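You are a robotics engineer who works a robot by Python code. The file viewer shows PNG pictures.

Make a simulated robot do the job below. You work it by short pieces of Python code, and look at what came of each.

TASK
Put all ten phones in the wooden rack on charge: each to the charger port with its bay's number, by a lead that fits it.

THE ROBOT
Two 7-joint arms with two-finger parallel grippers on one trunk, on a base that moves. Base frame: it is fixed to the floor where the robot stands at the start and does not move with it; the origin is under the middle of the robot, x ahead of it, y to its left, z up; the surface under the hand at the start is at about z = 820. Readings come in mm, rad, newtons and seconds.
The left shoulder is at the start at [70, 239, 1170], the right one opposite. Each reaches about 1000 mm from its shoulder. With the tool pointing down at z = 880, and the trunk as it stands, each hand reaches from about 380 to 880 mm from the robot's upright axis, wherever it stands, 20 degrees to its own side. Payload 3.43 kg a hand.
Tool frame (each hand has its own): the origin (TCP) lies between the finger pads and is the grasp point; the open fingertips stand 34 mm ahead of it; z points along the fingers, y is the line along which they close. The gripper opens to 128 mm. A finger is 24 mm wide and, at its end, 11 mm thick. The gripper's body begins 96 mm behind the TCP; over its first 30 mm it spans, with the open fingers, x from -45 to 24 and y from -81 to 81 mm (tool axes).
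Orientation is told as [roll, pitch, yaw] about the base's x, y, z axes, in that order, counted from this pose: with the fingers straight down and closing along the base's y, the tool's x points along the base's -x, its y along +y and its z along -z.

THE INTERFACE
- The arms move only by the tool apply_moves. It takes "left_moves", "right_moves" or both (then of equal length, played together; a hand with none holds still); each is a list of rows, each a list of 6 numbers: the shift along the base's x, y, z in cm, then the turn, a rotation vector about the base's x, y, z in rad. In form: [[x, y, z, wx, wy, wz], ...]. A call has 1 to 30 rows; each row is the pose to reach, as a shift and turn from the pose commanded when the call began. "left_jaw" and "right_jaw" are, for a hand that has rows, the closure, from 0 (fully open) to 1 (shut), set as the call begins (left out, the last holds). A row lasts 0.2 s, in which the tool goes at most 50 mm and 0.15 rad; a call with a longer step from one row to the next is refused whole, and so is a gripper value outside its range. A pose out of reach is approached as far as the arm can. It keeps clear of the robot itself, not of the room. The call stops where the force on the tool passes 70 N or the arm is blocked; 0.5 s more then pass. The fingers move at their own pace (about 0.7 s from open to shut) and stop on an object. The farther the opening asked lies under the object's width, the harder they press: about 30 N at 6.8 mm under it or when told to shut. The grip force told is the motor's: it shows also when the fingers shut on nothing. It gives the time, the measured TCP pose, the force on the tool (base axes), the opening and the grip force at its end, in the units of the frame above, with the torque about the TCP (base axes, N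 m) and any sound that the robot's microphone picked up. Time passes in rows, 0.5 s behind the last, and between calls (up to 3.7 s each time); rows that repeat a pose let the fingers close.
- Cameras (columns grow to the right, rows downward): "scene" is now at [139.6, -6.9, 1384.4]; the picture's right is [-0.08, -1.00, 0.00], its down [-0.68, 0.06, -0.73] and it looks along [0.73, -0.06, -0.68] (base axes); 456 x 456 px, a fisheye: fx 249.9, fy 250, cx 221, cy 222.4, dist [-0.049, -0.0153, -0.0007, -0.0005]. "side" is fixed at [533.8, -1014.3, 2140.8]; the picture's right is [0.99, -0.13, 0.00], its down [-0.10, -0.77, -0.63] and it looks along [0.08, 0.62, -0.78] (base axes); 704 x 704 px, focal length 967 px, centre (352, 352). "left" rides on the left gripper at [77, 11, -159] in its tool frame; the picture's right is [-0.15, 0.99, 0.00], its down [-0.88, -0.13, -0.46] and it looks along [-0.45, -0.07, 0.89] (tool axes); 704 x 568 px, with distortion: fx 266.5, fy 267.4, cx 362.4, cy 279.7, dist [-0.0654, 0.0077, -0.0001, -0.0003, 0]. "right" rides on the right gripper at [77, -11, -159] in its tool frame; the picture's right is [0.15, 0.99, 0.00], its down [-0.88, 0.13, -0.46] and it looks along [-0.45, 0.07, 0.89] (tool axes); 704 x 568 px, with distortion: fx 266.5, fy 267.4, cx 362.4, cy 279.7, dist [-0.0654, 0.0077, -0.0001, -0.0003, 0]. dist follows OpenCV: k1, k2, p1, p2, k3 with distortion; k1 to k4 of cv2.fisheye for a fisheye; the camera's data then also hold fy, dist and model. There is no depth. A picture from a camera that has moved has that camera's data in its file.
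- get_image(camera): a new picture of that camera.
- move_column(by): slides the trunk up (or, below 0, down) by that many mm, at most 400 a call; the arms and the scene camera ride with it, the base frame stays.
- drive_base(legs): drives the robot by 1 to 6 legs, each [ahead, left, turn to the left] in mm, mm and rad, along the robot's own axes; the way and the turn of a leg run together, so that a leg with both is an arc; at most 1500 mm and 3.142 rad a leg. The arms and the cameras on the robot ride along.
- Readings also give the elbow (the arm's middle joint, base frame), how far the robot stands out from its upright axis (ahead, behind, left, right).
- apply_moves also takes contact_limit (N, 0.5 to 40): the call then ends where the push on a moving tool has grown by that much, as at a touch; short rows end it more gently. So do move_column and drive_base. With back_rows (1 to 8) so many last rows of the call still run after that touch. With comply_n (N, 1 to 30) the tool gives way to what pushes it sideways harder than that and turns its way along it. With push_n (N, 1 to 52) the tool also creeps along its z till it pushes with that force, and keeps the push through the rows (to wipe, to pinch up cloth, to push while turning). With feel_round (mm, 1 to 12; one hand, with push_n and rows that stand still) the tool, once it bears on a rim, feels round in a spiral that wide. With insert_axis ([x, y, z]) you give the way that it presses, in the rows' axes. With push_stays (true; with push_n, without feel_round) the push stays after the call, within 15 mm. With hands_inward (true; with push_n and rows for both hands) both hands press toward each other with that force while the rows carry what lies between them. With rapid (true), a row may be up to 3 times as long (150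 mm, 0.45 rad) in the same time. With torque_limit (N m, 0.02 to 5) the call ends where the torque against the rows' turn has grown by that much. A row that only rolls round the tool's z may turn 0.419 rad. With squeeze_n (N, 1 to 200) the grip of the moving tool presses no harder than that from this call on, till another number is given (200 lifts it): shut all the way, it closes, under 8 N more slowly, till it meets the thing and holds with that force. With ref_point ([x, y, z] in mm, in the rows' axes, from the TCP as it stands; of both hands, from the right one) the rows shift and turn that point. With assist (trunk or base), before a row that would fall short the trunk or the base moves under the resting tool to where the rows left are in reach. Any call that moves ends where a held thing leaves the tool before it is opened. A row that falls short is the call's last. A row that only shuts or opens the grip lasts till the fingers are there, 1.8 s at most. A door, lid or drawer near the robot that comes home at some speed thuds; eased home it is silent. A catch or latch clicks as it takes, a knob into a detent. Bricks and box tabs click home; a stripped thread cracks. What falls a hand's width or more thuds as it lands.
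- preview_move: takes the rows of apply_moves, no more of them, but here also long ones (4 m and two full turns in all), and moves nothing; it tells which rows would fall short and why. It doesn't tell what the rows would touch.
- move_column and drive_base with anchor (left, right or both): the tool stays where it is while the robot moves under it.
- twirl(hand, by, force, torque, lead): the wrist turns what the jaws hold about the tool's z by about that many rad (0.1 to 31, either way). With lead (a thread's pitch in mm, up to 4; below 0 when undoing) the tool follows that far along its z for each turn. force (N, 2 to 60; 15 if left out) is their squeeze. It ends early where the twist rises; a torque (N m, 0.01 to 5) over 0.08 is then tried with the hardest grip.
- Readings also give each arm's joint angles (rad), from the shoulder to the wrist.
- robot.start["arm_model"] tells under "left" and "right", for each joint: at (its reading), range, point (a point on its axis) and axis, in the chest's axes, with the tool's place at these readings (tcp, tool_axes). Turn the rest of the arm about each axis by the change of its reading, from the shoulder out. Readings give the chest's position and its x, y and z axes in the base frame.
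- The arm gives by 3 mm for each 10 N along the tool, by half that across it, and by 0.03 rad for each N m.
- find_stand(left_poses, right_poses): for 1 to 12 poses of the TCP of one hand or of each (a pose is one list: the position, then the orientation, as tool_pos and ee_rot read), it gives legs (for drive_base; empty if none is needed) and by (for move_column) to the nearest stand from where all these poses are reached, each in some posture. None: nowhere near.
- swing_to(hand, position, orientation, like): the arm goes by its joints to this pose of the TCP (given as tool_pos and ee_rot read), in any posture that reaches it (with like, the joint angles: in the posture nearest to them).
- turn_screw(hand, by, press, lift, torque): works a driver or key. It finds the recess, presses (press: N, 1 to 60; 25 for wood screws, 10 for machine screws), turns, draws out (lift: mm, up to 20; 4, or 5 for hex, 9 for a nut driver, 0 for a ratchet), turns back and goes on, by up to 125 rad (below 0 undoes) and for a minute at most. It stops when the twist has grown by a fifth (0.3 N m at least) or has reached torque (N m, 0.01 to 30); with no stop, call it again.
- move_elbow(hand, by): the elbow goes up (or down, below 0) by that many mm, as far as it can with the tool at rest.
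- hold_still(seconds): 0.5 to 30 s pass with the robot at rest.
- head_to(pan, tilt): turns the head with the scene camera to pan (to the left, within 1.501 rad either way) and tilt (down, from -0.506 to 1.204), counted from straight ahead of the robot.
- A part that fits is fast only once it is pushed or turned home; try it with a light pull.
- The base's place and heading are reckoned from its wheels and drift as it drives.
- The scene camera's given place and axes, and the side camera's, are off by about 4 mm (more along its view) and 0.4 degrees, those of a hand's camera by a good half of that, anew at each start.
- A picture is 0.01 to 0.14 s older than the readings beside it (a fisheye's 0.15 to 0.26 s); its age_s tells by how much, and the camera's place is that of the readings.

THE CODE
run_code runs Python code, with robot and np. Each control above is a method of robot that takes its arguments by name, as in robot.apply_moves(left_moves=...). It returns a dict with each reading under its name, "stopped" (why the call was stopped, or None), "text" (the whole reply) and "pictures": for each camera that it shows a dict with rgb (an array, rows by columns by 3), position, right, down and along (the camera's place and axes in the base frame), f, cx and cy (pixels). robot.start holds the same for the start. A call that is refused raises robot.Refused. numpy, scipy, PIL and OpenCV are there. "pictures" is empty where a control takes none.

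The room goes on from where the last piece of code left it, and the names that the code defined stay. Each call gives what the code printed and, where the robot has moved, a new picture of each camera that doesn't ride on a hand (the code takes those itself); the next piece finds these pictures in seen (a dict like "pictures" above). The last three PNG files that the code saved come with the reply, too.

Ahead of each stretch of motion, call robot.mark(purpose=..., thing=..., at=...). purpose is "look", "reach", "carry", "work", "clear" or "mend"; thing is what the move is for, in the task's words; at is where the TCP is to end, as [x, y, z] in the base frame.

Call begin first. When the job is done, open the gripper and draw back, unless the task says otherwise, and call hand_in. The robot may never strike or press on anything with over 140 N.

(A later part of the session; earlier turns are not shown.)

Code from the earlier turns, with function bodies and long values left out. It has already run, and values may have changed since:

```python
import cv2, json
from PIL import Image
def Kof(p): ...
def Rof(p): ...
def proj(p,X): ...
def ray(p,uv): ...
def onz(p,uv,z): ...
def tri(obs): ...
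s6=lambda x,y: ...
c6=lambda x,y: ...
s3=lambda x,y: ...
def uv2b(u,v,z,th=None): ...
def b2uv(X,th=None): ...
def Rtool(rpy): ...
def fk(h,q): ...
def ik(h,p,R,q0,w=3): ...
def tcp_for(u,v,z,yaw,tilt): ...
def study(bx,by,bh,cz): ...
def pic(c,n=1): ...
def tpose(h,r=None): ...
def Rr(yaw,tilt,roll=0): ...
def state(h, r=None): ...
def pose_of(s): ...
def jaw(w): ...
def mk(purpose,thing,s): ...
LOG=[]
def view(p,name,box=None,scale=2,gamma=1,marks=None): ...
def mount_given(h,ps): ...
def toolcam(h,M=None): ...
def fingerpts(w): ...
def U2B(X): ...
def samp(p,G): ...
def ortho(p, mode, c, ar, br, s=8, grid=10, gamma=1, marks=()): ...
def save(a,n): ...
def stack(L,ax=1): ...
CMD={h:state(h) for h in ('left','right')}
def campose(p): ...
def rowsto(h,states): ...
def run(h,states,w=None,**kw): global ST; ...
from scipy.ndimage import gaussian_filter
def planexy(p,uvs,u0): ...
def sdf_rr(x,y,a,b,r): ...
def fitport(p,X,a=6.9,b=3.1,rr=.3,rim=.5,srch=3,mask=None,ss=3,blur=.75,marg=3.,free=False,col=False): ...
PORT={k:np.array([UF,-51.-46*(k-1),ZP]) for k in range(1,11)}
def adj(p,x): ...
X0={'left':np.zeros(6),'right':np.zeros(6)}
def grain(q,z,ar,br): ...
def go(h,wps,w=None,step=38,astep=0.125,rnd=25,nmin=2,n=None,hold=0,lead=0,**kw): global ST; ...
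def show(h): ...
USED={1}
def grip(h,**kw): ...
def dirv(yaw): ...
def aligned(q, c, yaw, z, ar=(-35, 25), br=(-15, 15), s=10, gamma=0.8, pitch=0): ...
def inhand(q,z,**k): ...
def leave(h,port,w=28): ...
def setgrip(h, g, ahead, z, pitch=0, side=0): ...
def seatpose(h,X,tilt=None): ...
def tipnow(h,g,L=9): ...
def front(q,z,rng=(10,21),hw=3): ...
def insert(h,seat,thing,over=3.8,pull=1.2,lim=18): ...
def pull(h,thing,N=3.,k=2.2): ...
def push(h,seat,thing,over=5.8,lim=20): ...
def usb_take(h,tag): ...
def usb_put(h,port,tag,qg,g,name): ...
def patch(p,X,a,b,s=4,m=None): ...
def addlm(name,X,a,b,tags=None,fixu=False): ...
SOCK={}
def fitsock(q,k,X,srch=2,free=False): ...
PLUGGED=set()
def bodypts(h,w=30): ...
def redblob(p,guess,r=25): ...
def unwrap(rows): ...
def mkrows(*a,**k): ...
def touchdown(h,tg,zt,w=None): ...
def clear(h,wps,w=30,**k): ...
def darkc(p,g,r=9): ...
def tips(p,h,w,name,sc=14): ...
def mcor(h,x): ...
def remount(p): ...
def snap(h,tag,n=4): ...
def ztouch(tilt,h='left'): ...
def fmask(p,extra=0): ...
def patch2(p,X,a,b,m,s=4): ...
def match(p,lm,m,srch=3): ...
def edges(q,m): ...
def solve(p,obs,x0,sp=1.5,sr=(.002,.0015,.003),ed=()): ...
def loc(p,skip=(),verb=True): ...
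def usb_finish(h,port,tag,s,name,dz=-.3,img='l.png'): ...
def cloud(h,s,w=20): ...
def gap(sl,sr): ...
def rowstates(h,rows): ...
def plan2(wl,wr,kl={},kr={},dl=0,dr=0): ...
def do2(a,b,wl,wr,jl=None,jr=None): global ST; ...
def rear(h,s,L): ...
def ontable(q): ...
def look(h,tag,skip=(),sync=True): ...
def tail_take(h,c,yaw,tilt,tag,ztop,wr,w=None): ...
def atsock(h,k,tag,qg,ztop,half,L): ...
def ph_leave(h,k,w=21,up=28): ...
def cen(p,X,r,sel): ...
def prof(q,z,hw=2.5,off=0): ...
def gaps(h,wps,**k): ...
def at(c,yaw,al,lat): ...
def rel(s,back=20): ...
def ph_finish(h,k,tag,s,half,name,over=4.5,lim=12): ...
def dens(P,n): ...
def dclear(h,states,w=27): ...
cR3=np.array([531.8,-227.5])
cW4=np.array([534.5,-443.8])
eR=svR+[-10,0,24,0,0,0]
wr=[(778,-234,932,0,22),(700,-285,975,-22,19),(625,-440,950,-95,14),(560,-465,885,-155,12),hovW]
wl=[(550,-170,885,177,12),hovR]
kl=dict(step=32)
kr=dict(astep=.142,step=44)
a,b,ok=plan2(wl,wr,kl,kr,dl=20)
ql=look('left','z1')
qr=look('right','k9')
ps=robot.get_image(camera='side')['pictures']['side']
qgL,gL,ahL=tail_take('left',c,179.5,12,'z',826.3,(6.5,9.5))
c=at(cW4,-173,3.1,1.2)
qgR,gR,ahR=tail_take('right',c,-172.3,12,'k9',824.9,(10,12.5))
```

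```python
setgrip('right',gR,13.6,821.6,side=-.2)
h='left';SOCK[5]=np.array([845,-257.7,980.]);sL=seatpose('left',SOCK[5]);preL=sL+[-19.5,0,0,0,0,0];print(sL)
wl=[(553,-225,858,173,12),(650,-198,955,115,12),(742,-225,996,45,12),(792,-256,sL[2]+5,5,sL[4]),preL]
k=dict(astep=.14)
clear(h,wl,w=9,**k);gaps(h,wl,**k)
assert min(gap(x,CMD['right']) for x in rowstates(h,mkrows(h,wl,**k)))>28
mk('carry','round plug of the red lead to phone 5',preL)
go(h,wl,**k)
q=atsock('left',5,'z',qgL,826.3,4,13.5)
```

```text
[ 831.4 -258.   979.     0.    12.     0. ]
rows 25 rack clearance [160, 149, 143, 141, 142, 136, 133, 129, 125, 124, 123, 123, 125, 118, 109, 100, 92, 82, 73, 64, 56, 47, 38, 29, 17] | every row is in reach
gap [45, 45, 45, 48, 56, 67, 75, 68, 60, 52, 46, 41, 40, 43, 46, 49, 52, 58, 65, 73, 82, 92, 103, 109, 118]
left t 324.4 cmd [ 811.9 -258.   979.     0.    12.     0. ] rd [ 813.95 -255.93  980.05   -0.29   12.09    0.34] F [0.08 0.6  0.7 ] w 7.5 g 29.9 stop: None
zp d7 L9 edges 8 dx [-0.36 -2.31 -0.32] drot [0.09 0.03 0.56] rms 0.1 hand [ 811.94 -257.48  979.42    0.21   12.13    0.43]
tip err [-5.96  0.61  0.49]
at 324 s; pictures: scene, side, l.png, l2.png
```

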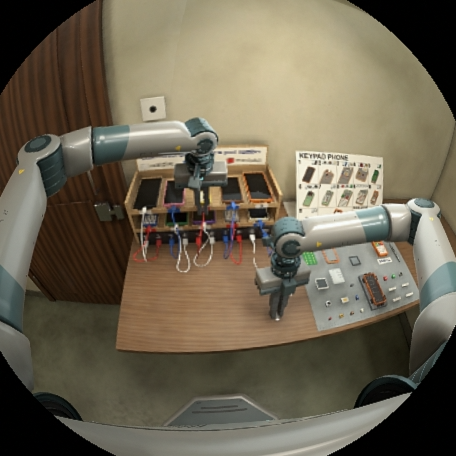

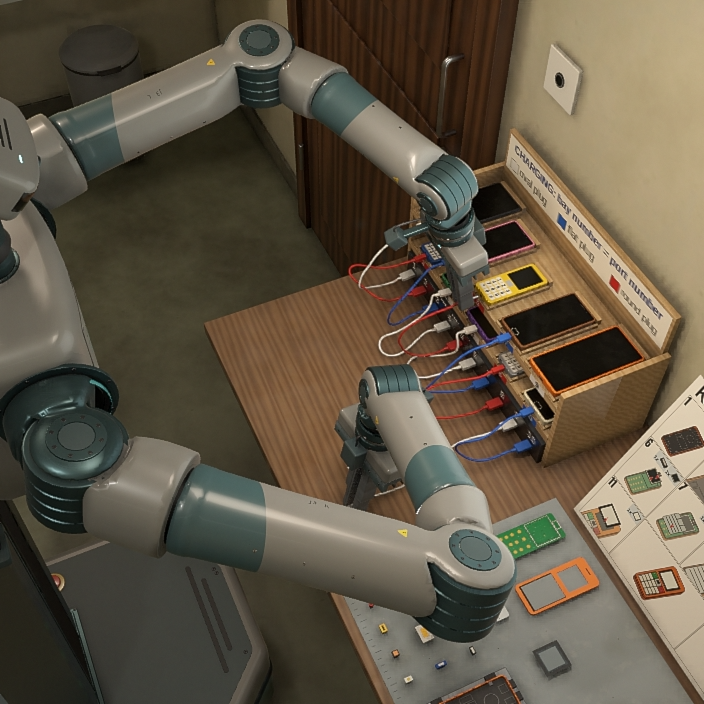

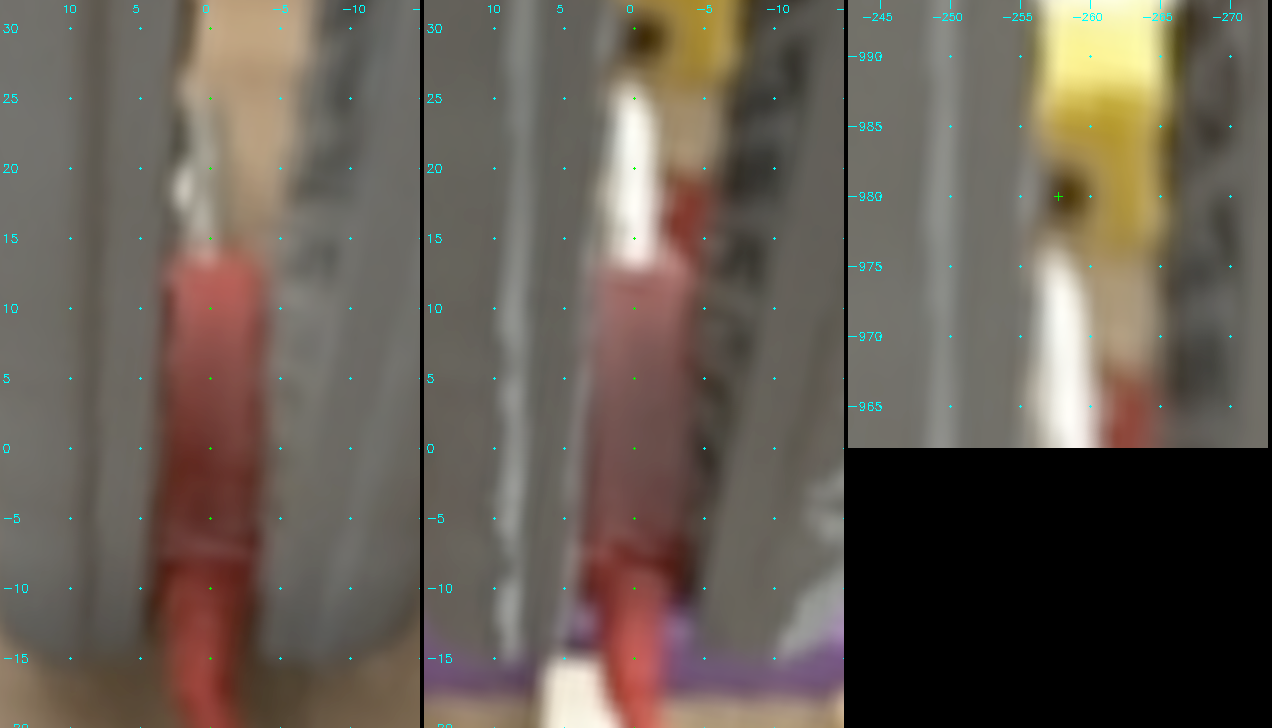

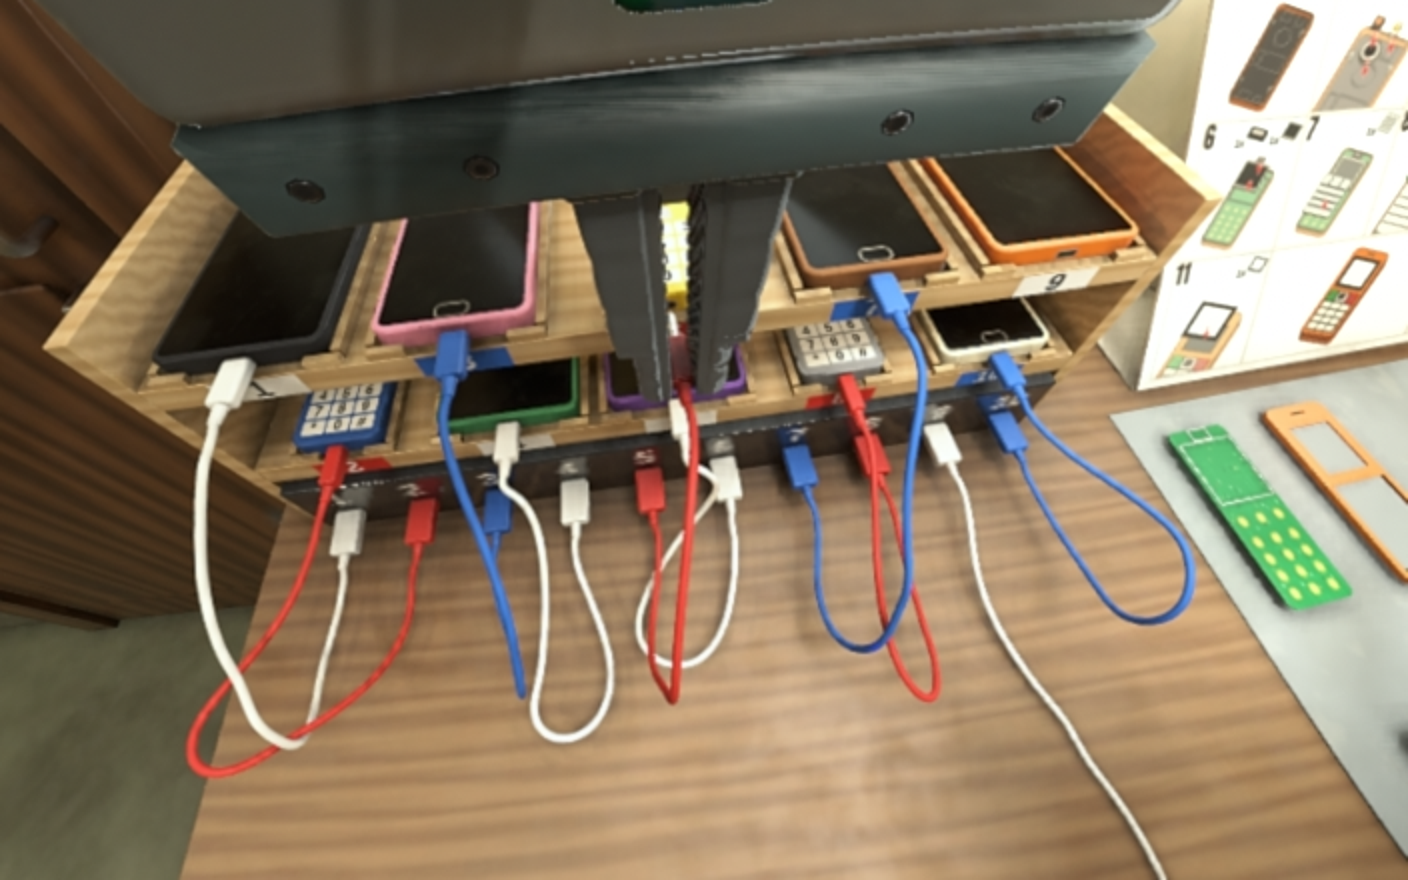

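```python
q=ph_finish('left',5,'z',sL+[0,.05,.05,0,0,0],4,'round plug',over=5,lim=14)
```

```text
left t 326.9 cmd [ 836.4  -257.95  979.05    0.     12.      0.  ] rd [ 833.17 -256.08  978.21   -0.82   10.89   -0.28] F [-12.68  -1.2   -0.3 ] w 7.5 g 29.5 stop: None
    ['heard: snap']
zi too few landmarks; hand [ 831.19 -258.26  978.87   -0.41   10.98   -0.07]
   from readings [ 831.66 -258.44  978.05   -0.41   10.98   -0.07]
face [ 845.28 -258.23  978.81]
left t 327.9 cmd [ 828.03 -257.95  979.05    0.     12.      0.  ] rd [ 830.55 -256.27  979.33   -0.77   11.86   -0.28] F [ 4.84 -2.29 -1.9 ] w 7.5 g 29.6 stop: None
zj too few landmarks; hand [ 831.2  -258.55  978.1    -0.43   11.96   -0.12]
   from readings [ 830.35 -258.68  978.23   -0.43   11.96   -0.12]
face [ 843.96 -258.48  979.23]
at 328 s; pictures: scene, side, l.png
```

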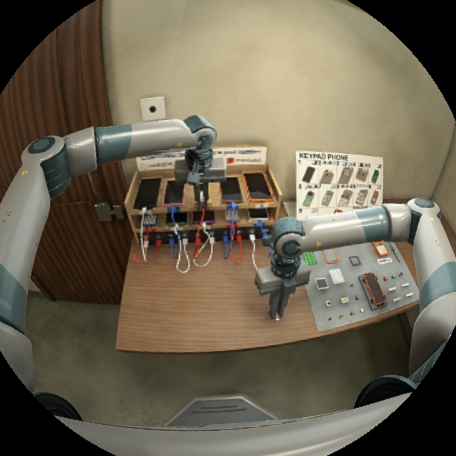

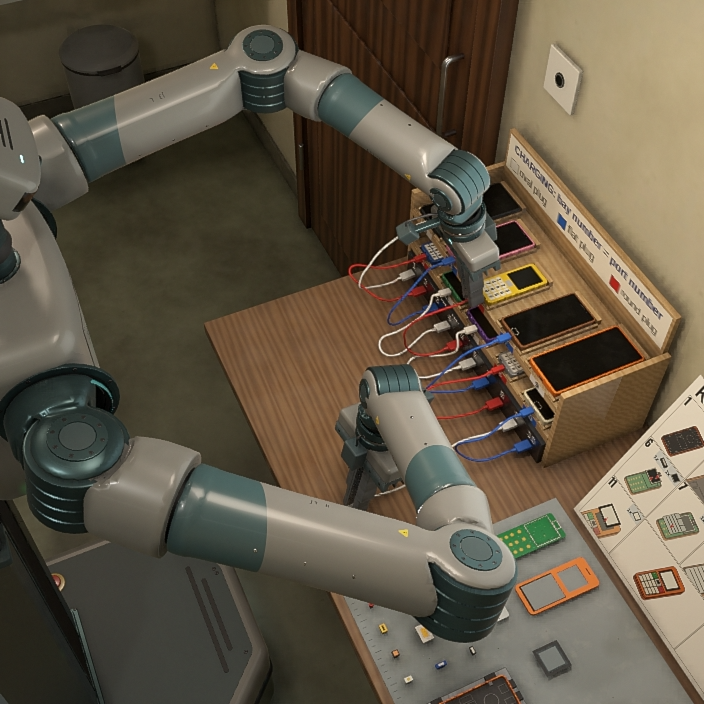

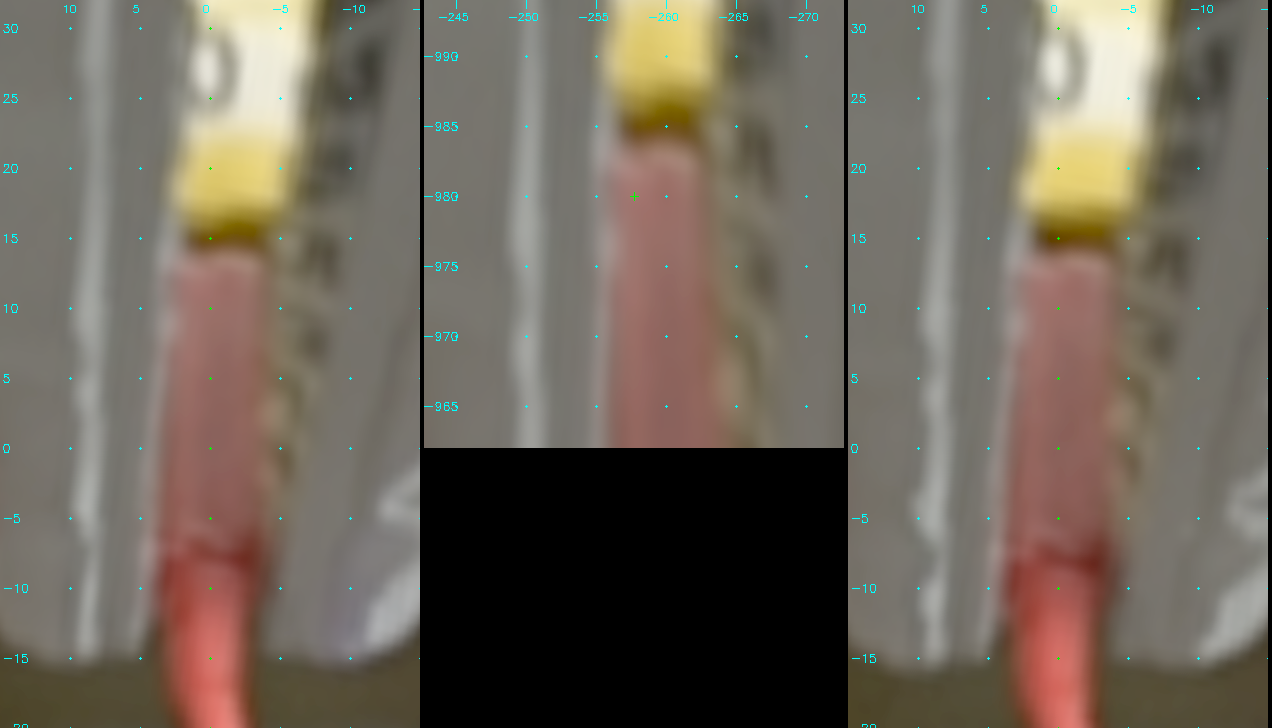

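```python
SOCK[9]=np.array([845,-441.6,980.]);sR=seatpose('right',SOCK[9]);preR=sR+[-13.5,0,0,0,0,0];print(sR)
svL=CMD['left'].copy();eL=svL+[-12,0,28,0,0,0];CMD['left']=eL.copy()
wl=[(770,-235,1040,0,15),(640,-150,1050,0,22)]
wr=[(554,-444,858,-168,12),(650,-478,955,-115,12),(745,-470,996,-45,12),(798,-444,sR[2]+5,-5,sR[4]),preR]
kl=dict(step=28);kr=dict(astep=.14)
a,b,ok=plan2(wl,wr,kl,kr);dc=dclear('right',rowstates('right',b),12);print(dc)
mg=min(gap(x,y) for x,y in zip(rowstates('left',a),rowstates('right',b)));CMD['left']=svL
assert ok and mg>35 and min(dc)>6
mk('clear','let go of the plug in phone 5',eL);go('left',[eL],w=19,lead=1,step=20)
a,b,ok=plan2(wl,wr,kl,kr);assert ok
mk('carry','oval plug of the white lead to phone 9',preR)
do2(a,b,wl,wr,jl=70)
q=atsock('right',9,'k9',qgR,824.9,3.3,7)
```

```text
[ 831.4  -441.4   981.37    0.     11.88    0.  ]
24 gap [108, 79, 61, 56, 65, 77, 89, 97, 104, 107, 104, 104, 107, 109, 113, 119, 127, 137, 148, 160, 165, 171, 175, 182]
every row is in reach
[159, 149, 145, 144, 145, 131, 121, 116, 116, 117, 116, 114, 113, 104, 93, 83, 73, 64, 56, 47, 40, 31, 22, 11]
left t 330.2 cmd [ 815.73 -258.68 1006.23   -0.43   11.96   -0.12] rd [ 817.08 -256.43 1007.22   -0.74   11.8    -0.17] F [-0.44 -0.08  0.1 ] w 19.0 g 0.0 stop: None
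24 gap [108, 79, 61, 56, 65, 77, 89, 97, 104, 107, 104, 104, 107, 109, 113, 119, 127, 137, 148, 160, 165, 171, 175, 182]
every row is in reach
left t 335.7 cmd [ 640. -150. 1050.    0.   22.    0.] rd [ 641.08 -146.99 1052.29   -0.54   21.6    -0.16] F [0.03 0.1  0.8 ] w 70.0 g 0.0 stop: None
right t 335.7 cmd [ 817.9  -441.4   981.37    0.     11.88    0.  ] rd [ 818.56 -440.67  980.65    0.08   12.09   -0.06] F [-0.25 -0.13  0.5 ] w 11.3 g 30.2 stop: None
k9p too few landmarks; hand [ 817.47 -441.13  981.78    0.32   12.15   -0.08]
   from readings [ 817.44 -441.59  981.77    0.32   12.15   -0.08]
tip err [-6.95 -0.07  0.49]
at 336 s; pictures: scene, side, l.png, l2.png
```

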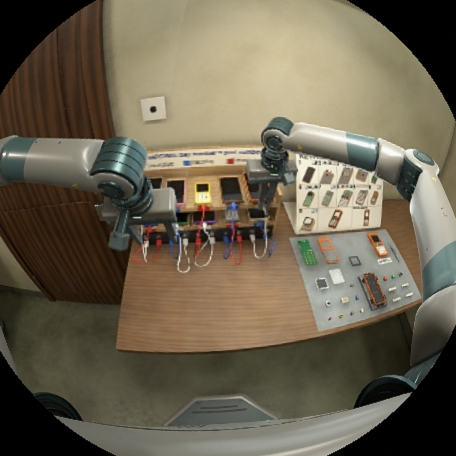

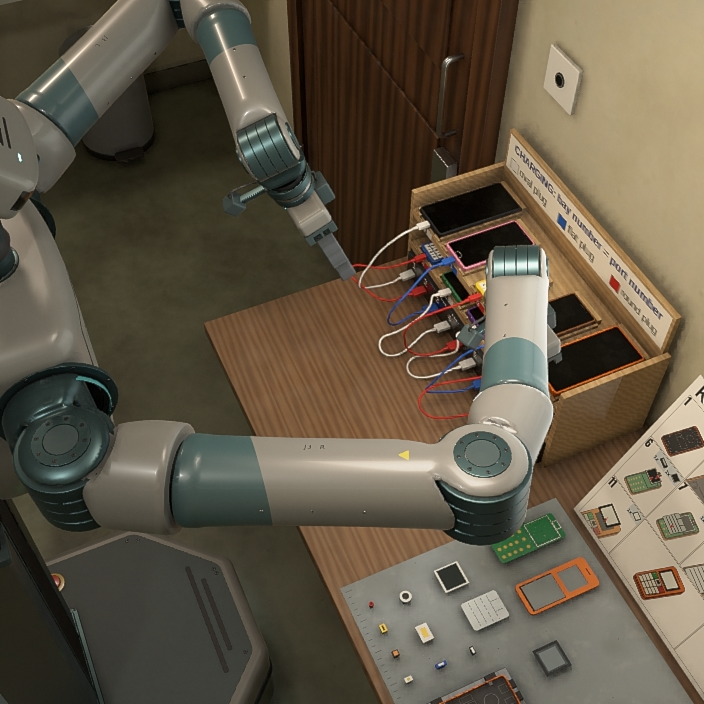

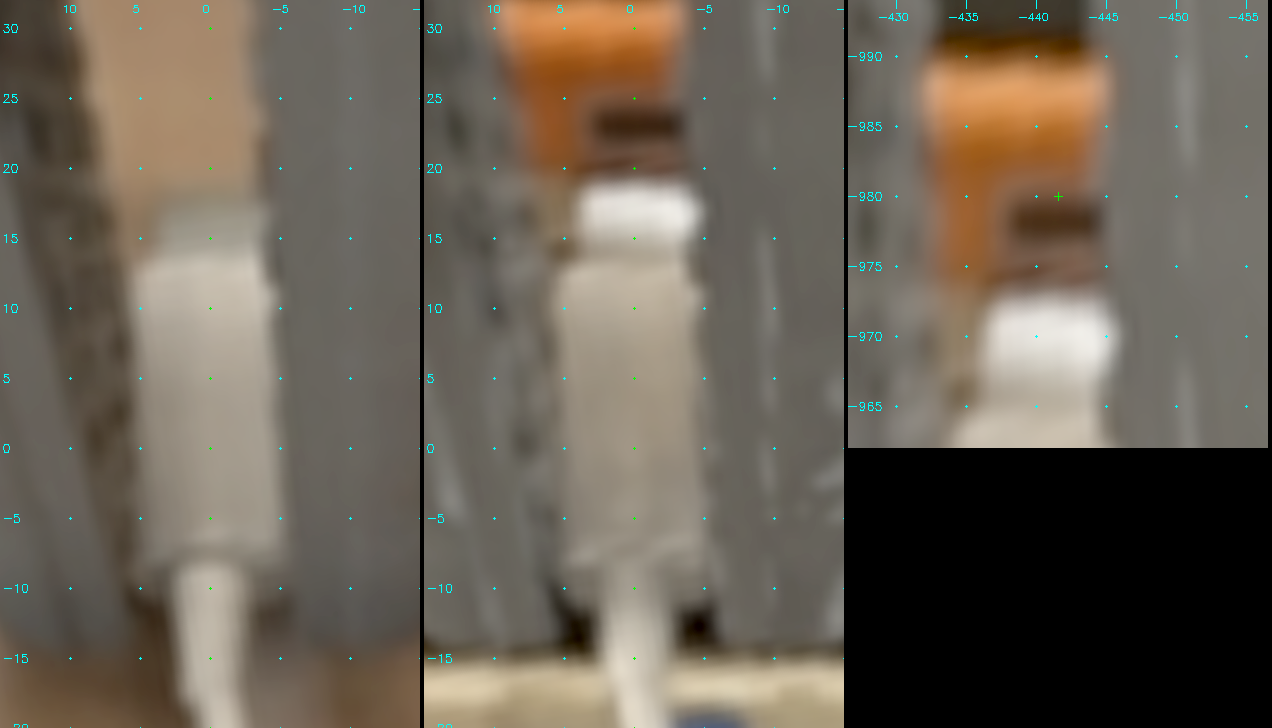

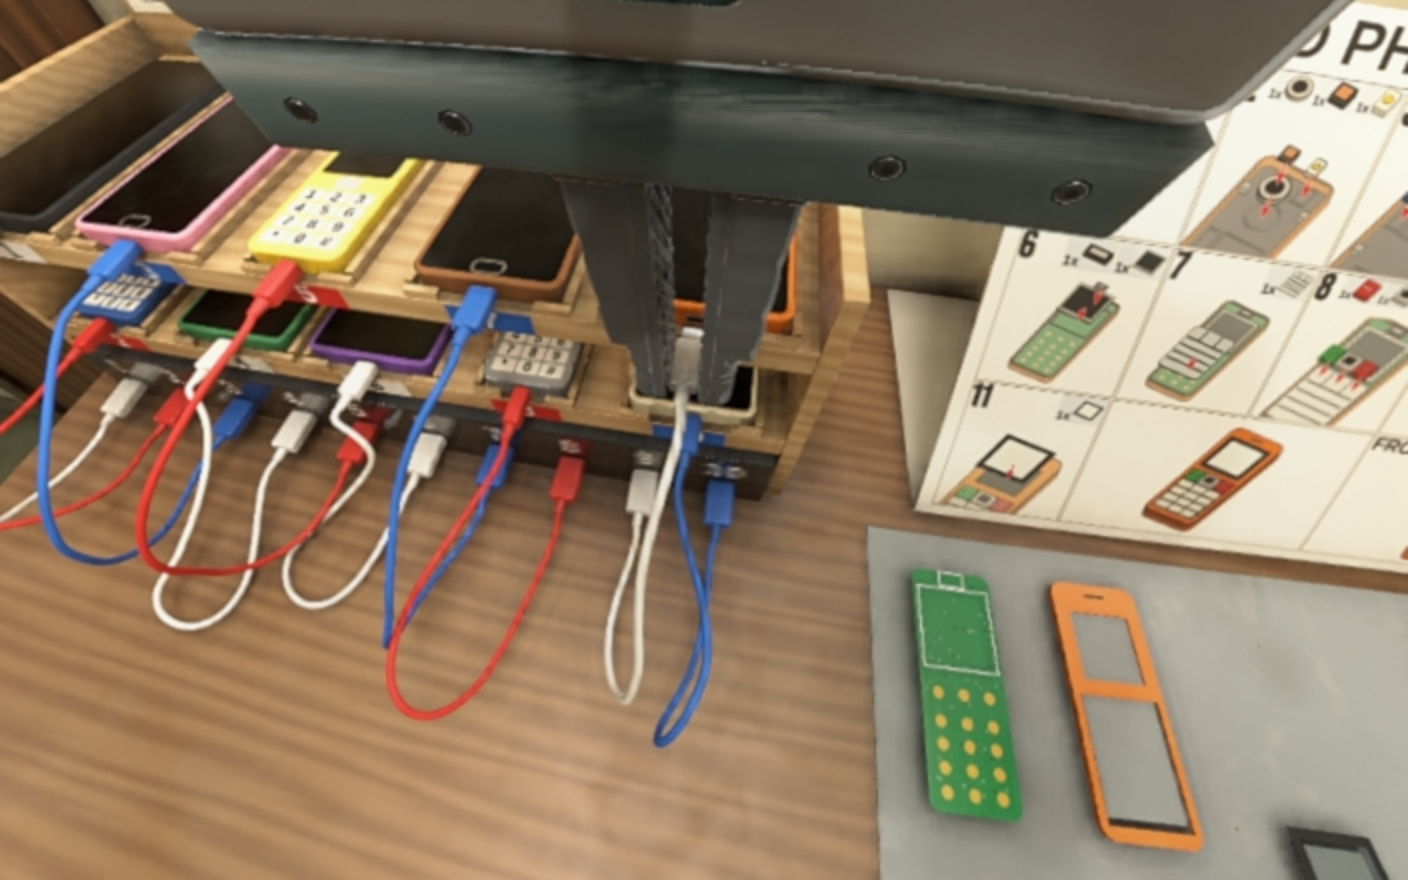

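```python
T={p['tag']:p for p in LOG};p9=T['k9p'];ref=T['vp']['L']
def tp(q,X,a,b,s=4):
    U=np.arange(a,-a-1e-6,-1/s);V=np.arange(b,-b-1e-6,-1/s);UU,VV=np.meshgrid(U,V,indexing='ij')
    Bw=U2B(np.stack([X[0]+UU,X[1]+VV,UU*0+X[2]],-1)).reshape(-1,3);c=(Bw-q['position'])@Rof(q).T
    if c[:,2].min()<20 or (np.hypot(c[:,0],c[:,1])/c[:,2]).max()>2.0: return None
    uv=proj(q,Bw).reshape(UU.shape+(2,)).astype(np.float32)
    if uv.min()<1 or uv[...,0].max()>702 or uv[...,1].max()>566: return None
    if 'm' not in q: q['m']=fmask(q,1)
    if q['m'][uv[...,1].astype(int),uv[...,0].astype(int)].any(): return None
    return gaussian_filter(cv2.remap(q['rgb'].astype(np.float32).mean(2),uv[...,0],uv[...,1],cv2.INTER_CUBIC),1.)
def tm(q,X,Tm,a,b,sr=4):
    I=tp(q,X,a+sr,b+sr)
    if I is None: return None
    r=cv2.matchTemplate(I,Tm,cv2.TM_CCOEFF_NORMED);i,j=np.unravel_index(r.argmax(),r.shape)
    if i in(0,r.shape[0]-1) or j in(0,r.shape[1]-1): return None
    di=.5*(r[i-1,j]-r[i+1,j])/(r[i-1,j]-2*r[i,j]+r[i+1,j]);dj=.5*(r[i,j-1]-r[i,j+1])/(r[i,j-1]-2*r[i,j]+r[i,j+1])
    Y=X+[sr-(i+di)/4,sr-(j+dj)/4,0];return proj(q,U2B(Y))[0],r[i,j],Y-X
C={'key5':([872,-258,990],12,16),'key8':([868,-350,910],9,14),'home7':([859,-350,989],6,12),'home3':([859,-166,989],6,12),
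   'pcbA':([735,-598,822],22,22),'pcbB':([800,-600,822],18,22),'orA':([790,-665,824],25,28),'matc':([828,-560,820],10,10),
   'usb8':([812,-373,843.7],7,11),'usb6':([812,-281,843.7],7,11),'usb10':([812,-465,843.7],7,11),'usb4':([812,-189,843.7],7,11)}
good=[t for t in ('vp','zp','tp','tj','w3p','w3j','o0','t2','mp','mq','mj','kp','kj','np','nj') if 'obs' in T[t].get('L',{})]
obs=[];cur=p9['L']
for n,(X,a,b) in C.items():
    X=np.array(X,float);r0=next((T[t]['L'] for t in good if tp(T[t]['L'],X,a,b) is not None),None)
    if r0 is None: print(n,'unseen');continue
    for it in range(3):
        Tm=tp(r0,X,a,b);ob=[]
        if Tm is None: break
        for t in good:
            f=tm(T[t]['L'],X,Tm,a,b)
            if f and f[1]>.88: ob.append((T[t]['L'],f[0]))
        if len(ob)<3: break
        X=b2uv(tri(ob)[0])
    if Tm is None or len(ob)<3: print(n,'few',len(ob));continue
    Tm=tp(r0,X,a,b);f=tm(cur,X,Tm,a,b);res=np.array([proj(q_,U2B(X))[0]-uv for q_,uv in ob])
    print(n,X,len(ob),np.sqrt((res**2).mean()).round(2),f and (round(float(f[1]),2),f[2]))
    if f and f[1]>.85: obs.append((X,f[0],5.))
x,res,cov=solve(p9,obs,X0['right']);q=adj(p9,x);print(x[:3],np.degrees(x[3:]),res.round(2).tolist(),np.sqrt(np.diag(cov))[:3],campose(q))
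X=SOCK[9];save(ortho(q,'front',845,(X[2]-14,X[2]+10),(X[1]-12,X[1]+12),24,2,.6,marks=[(X[2],X[1])]),'l.png')
```

```text
key5 few 2
key8 [ 870.34 -350.71  906.77] 6 0.09 (0.8, array([-2.07, -1.14,  0.  ]))
home7 [ 861.08 -351.33  986.62] 3 0.07 (0.93, array([-1.94, -0.79,  0.  ]))
home3 [ 861.28 -163.56  986.95] 3 0.16 (0.96, array([-1.77, -0.83,  0.  ]))
pcbA [ 733.83 -593.21  827.86] 7 0.33 (0.92, array([-1.58, -1.48,  0.  ]))
pcbB [ 797.52 -595.12  828.28] 9 0.21 (0.94, array([-1.53, -1.45,  0.  ]))
orA [ 788.63 -663.57  825.37] 7 0.31 (0.96, array([-1.63, -1.21,  0.  ]))
matc [ 827.31 -559.92  819.81] 14 0.16 (0.99, array([-1.38, -1.67,  0.  ]))
usb8 [ 813.16 -372.91  843.35] 9 0.28 (0.9, array([-1.59, -0.91,  0.  ]))
usb6 [ 811.93 -280.26  842.22] 13 0.14 (0.93, array([-1.49, -1.71,  0.  ]))
usb10 [ 811.24 -463.55  843.76] 7 0.34 (0.9, array([-1.61, -1.17,  0.  ]))
usb4 [ 812.05 -188.31  843.7 ] 12 0.22 (0.98, array([-1.67, -1.34,  0.  ]))
[ 2.68 -2.31 -0.35] [-0.05  0.08  0.13] [[-0.17, 0.21], [-0.07, -0.11], [0.12, -0.04], [0.04, 0.01], [-0.27, 0.07], [0.25, -0.04], [-0.17, -0.04], [0.49, -0.04], [-0.01, 0.03], [0.09, 0.0]] [0.44 0.38 0.25] [ 819.31 -440.61  981.48    0.32   12.07    0.  ]
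at 336 s; pictures: l.png
```

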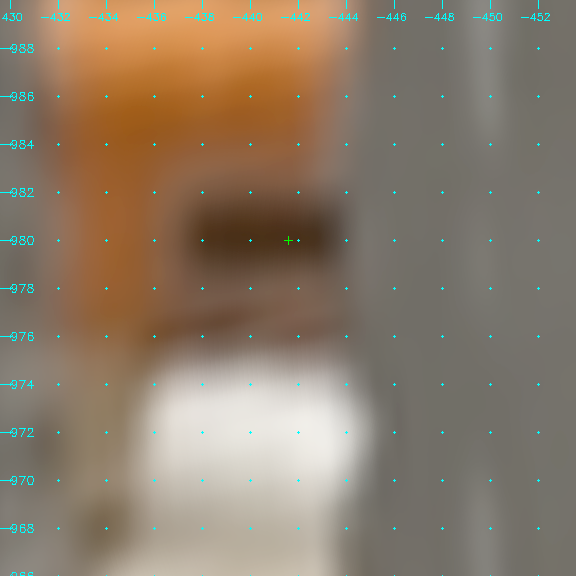

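```python
CMD['right']=campose(q)
q=ph_finish('right',9,'k9',sR+[0,0,0,0,0,0],3.3,'oval plug')
```

```text
right t 337.7 cmd [ 835.9  -441.4   981.37    0.     11.88    0.  ] rd [ 831.21 -439.87  981.92   -0.44   10.94   -0.11] F [-8.39 -0.82  0.6 ] w 11.3 g 29.7 stop: None
    ['heard: snap']
k9i too few landmarks; hand [ 830.62 -442.77  981.91   -0.34   11.15   -0.08]
   from readings [ 830.33 -442.    982.46   -0.34   11.15   -0.08]
face [ 843.91 -442.28  980.91]
right t 338.5 cmd [ 829.85 -441.4   981.37    0.     11.88    0.  ] rd [ 830.13 -441.01  980.31   -0.36   11.69    0.  ] F [ 1.99  0.03 -0.8 ] w 11.3 g 29.9 stop: None
k9j too few landmarks; hand [ 831.28 -441.79  982.23   -0.3    11.86    0.01]
   from readings [ 830.12 -442.09  981.82   -0.3    11.86    0.01]
face [ 843.72 -442.36  980.44]
at 338 s; pictures: scene, side, l.png
```

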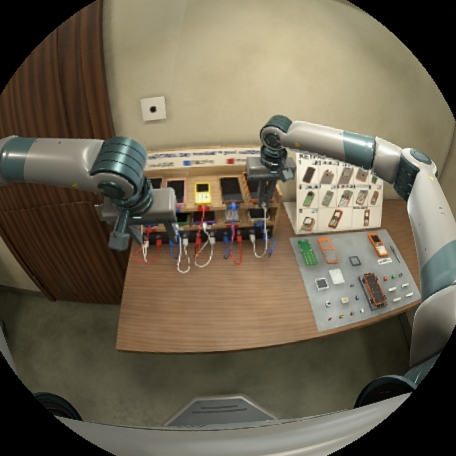

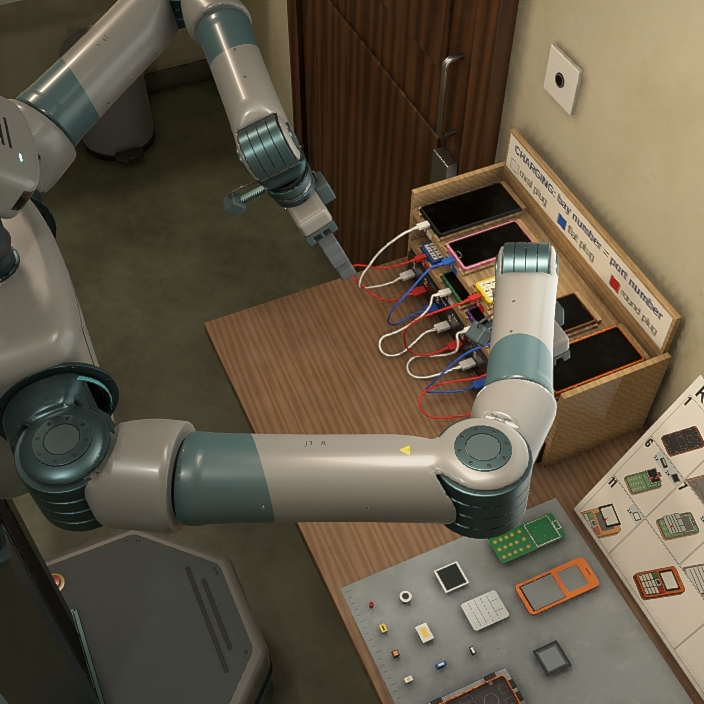

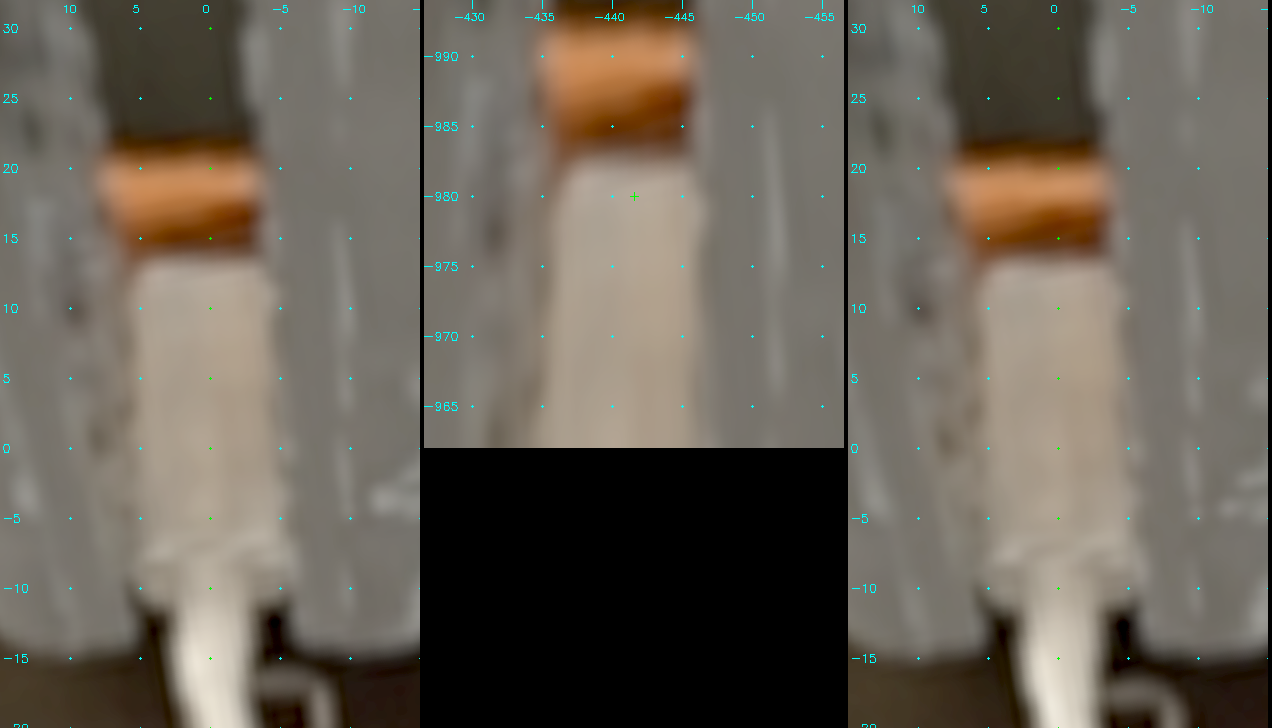

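```python
h='right';ph_leave(h,9)
wr=[(770,-435,1040,0,15),(640,-400,1050,0,22)]
clear(h,wr,w=70,step=30);gaps(h,wr,step=30)
mk('clear','draw back from the rack',wr[-1]);go(h,wr,w=70,step=30)
ql=look('left','e_l',sync=False);qr=look('right','e_r',sync=False)
view(ql,'l.png',(60,130,600,380),2.6);view(qr,'l2.png',(100,130,640,380),2.6)
ps=robot.get_image(camera='side')['pictures']['side']
Image.fromarray(ps['rgb']).crop((330,170,680,520)).resize((1225,1225),Image.BICUBIC).save('s.png')
```

```text
right t 339.9 cmd [ 817.05 -442.09 1009.82   -0.3    11.86    0.01] rd [ 816.43 -438.65 1008.21   -0.31   11.69   -0.  ] F [-0.21 -0.35 -0.5 ] w 21.1 g 0.0 stop: None
rows 9 rack clearance [26, 49, 74, 98, 122, 147, 171, 190, 199] | every row is in reach
gap [168, 151, 135, 120, 109, 102, 95, 91, 88]
right t 342.3 cmd [ 640. -400. 1050.    0.   22.    0.] rd [ 640.52 -397.83 1049.41   -0.33   21.72   -0.21] F [0.32 0.01 0.6 ] w 69.5 g 0.0 stop: None
e_l too few landmarks; hand [ 640.69 -148.39 1050.83   -0.07   21.73    0.09]
   from readings [ 640.52 -148.98 1051.16   -0.07   21.73    0.09]
e_r too few landmarks; hand [ 639.96 -399.49 1049.26   -0.09   21.62   -0.27]
   from readings [ 639.72 -399.41 1049.95   -0.09   21.62   -0.27]
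at 342 s; pictures: scene, side, l.png, l2.png, s.png
```

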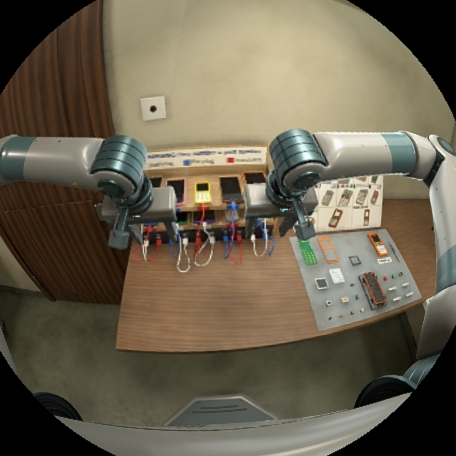

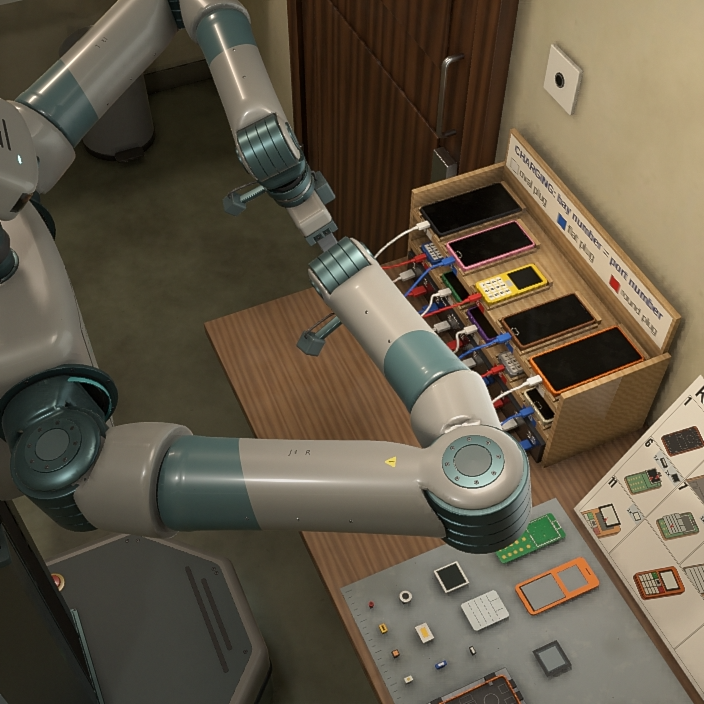

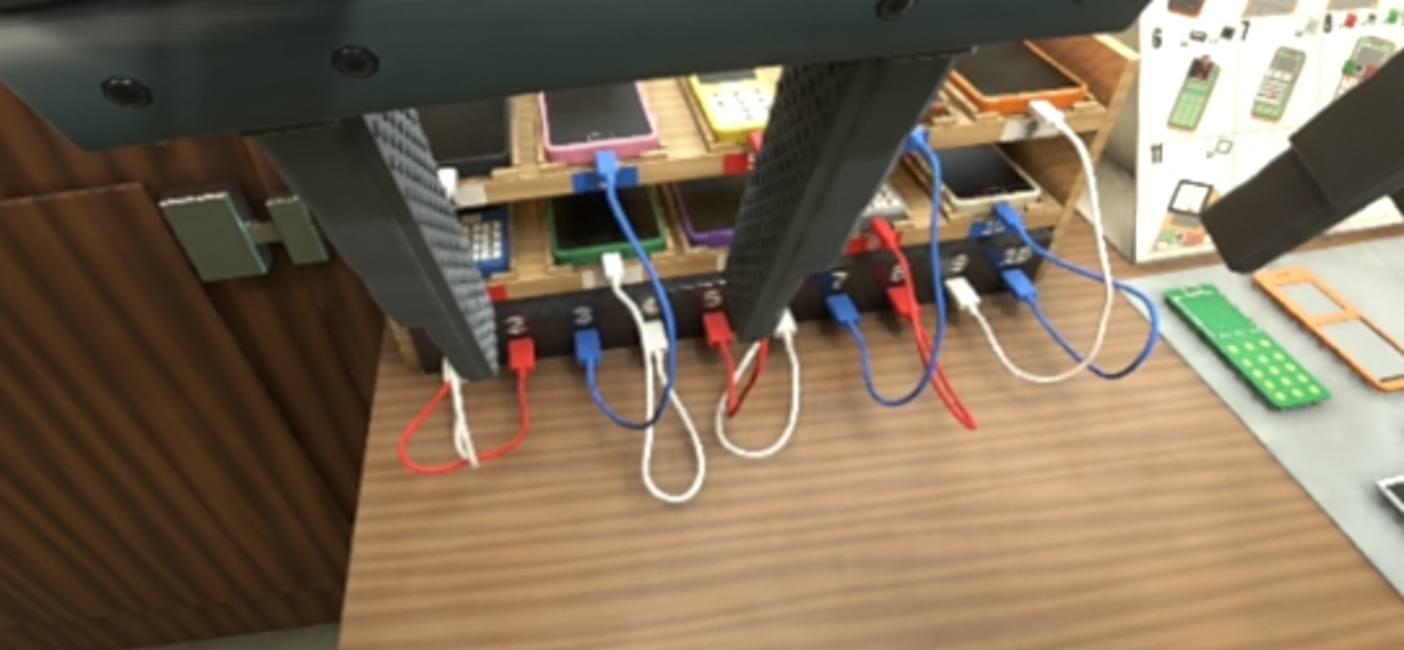

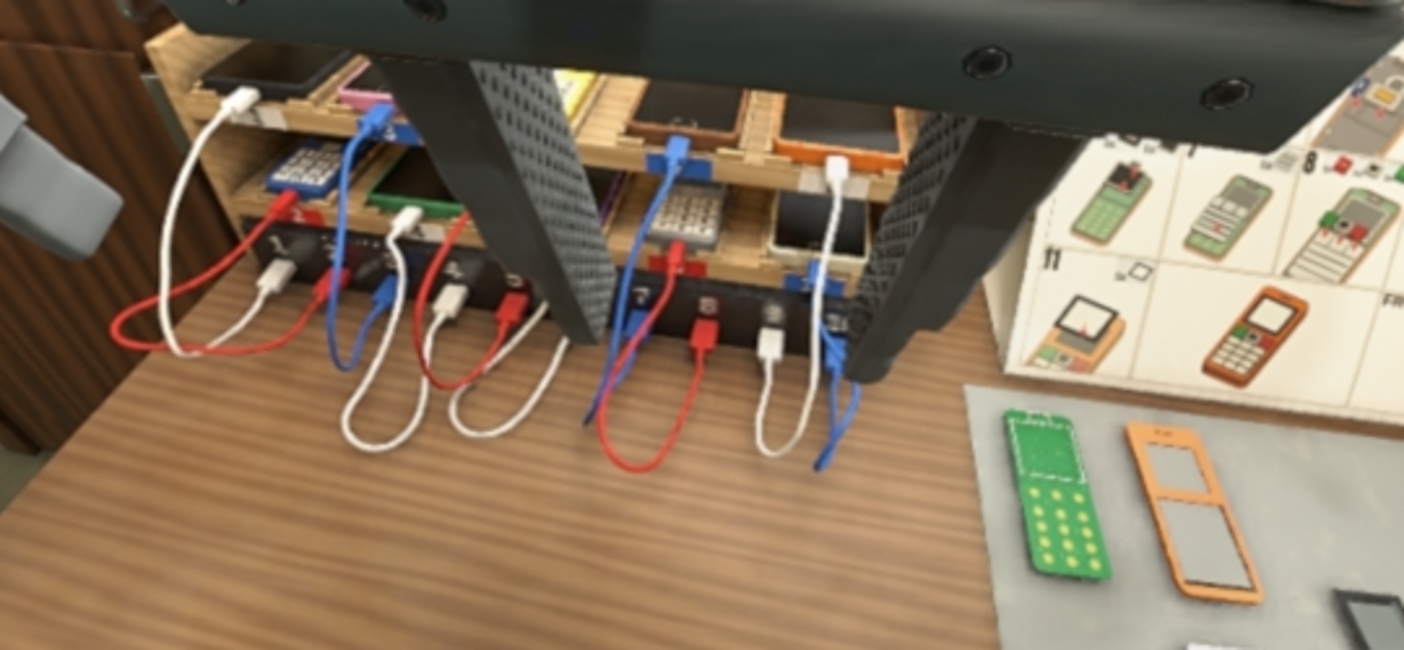

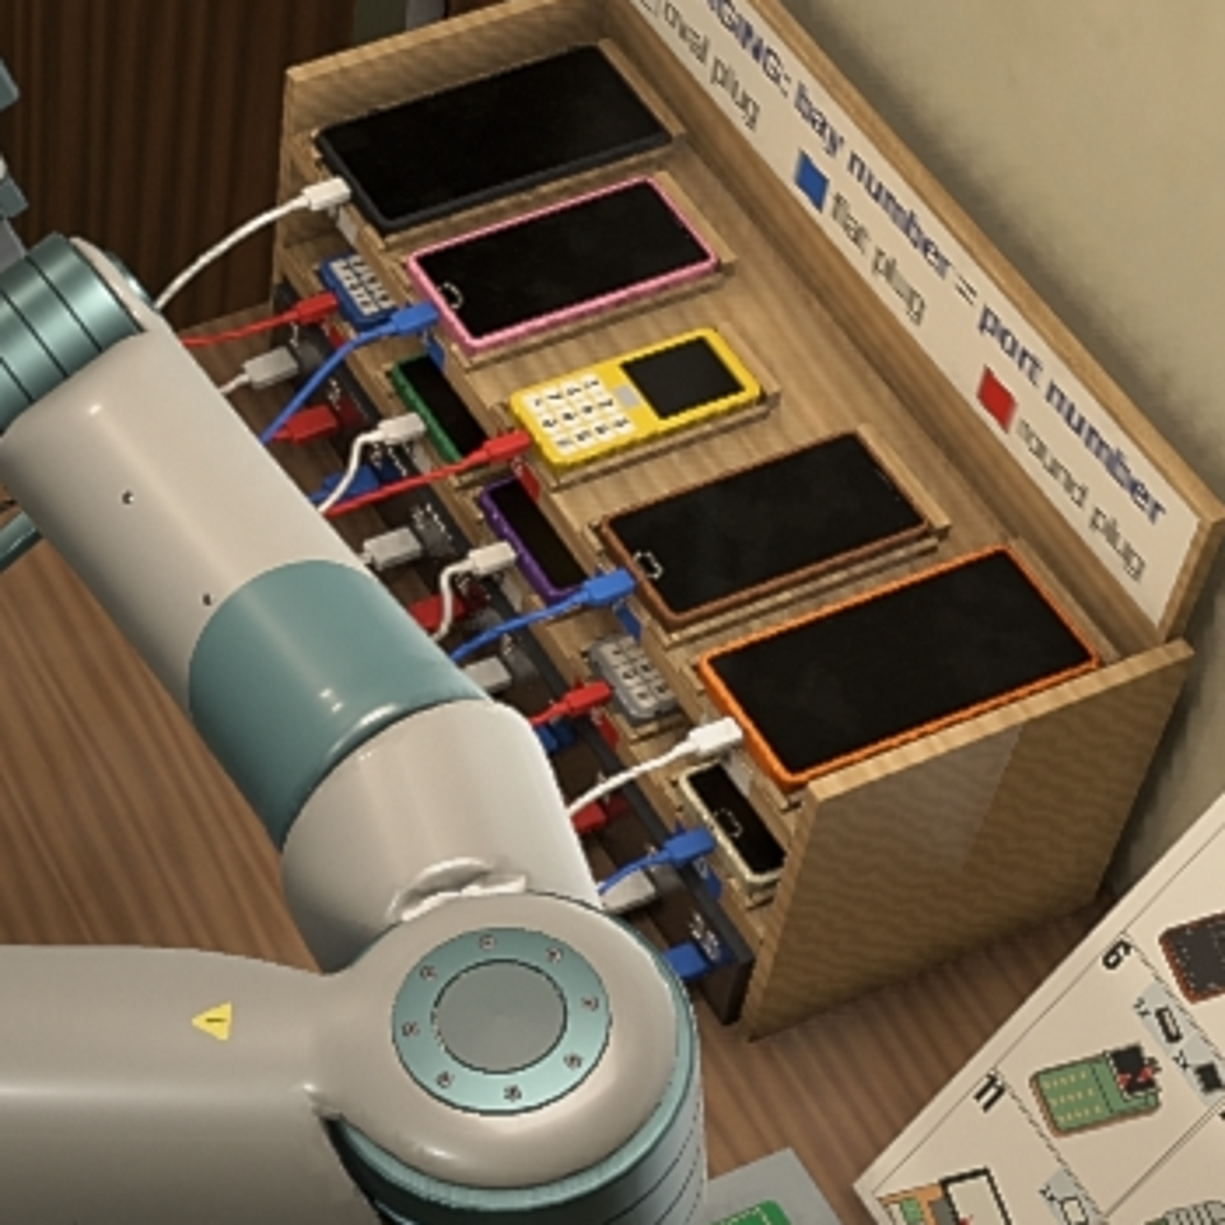

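```python
T={p['tag']:p for p in LOG};zp=T['zp']['L'];k9=adj(T['k9p'],x)
half={1:3.3,4:3.3,6:3.3,9:3.3,3:3.1,7:3.1,10:3.1,2:4,5:4,8:4}
src={1:zp,2:zp,3:zp,4:zp,5:k9,6:k9,7:zp,8:k9,9:qr,10:zp}
r1=stack([ortho(src[k],'top',SOCK[k][2]+half[k],(812,855),(SOCK[k][1]-9,SOCK[k][1]+9),8,5,.7) for k in range(1,11)])
src2={1:zp,2:zp,3:T['yi']['L'],4:zp,5:zp,6:k9,7:zp,8:k9,9:zp,10:k9}
r2=stack([ortho(src2[k],'top',843.7,(800,843),(PORT[k][1]-9,PORT[k][1]+9),8,5,.7) for k in range(1,11)])
save(stack([r1,r2],0),'l.png');print(sorted(USED),sorted(PLUGGED))
```

```text
[1, 2, 3, 4, 5, 6, 7, 8, 9, 10] [1, 2, 3, 4, 5, 6, 7, 8, 9, 10]
at 342 s; pictures: l.png
```

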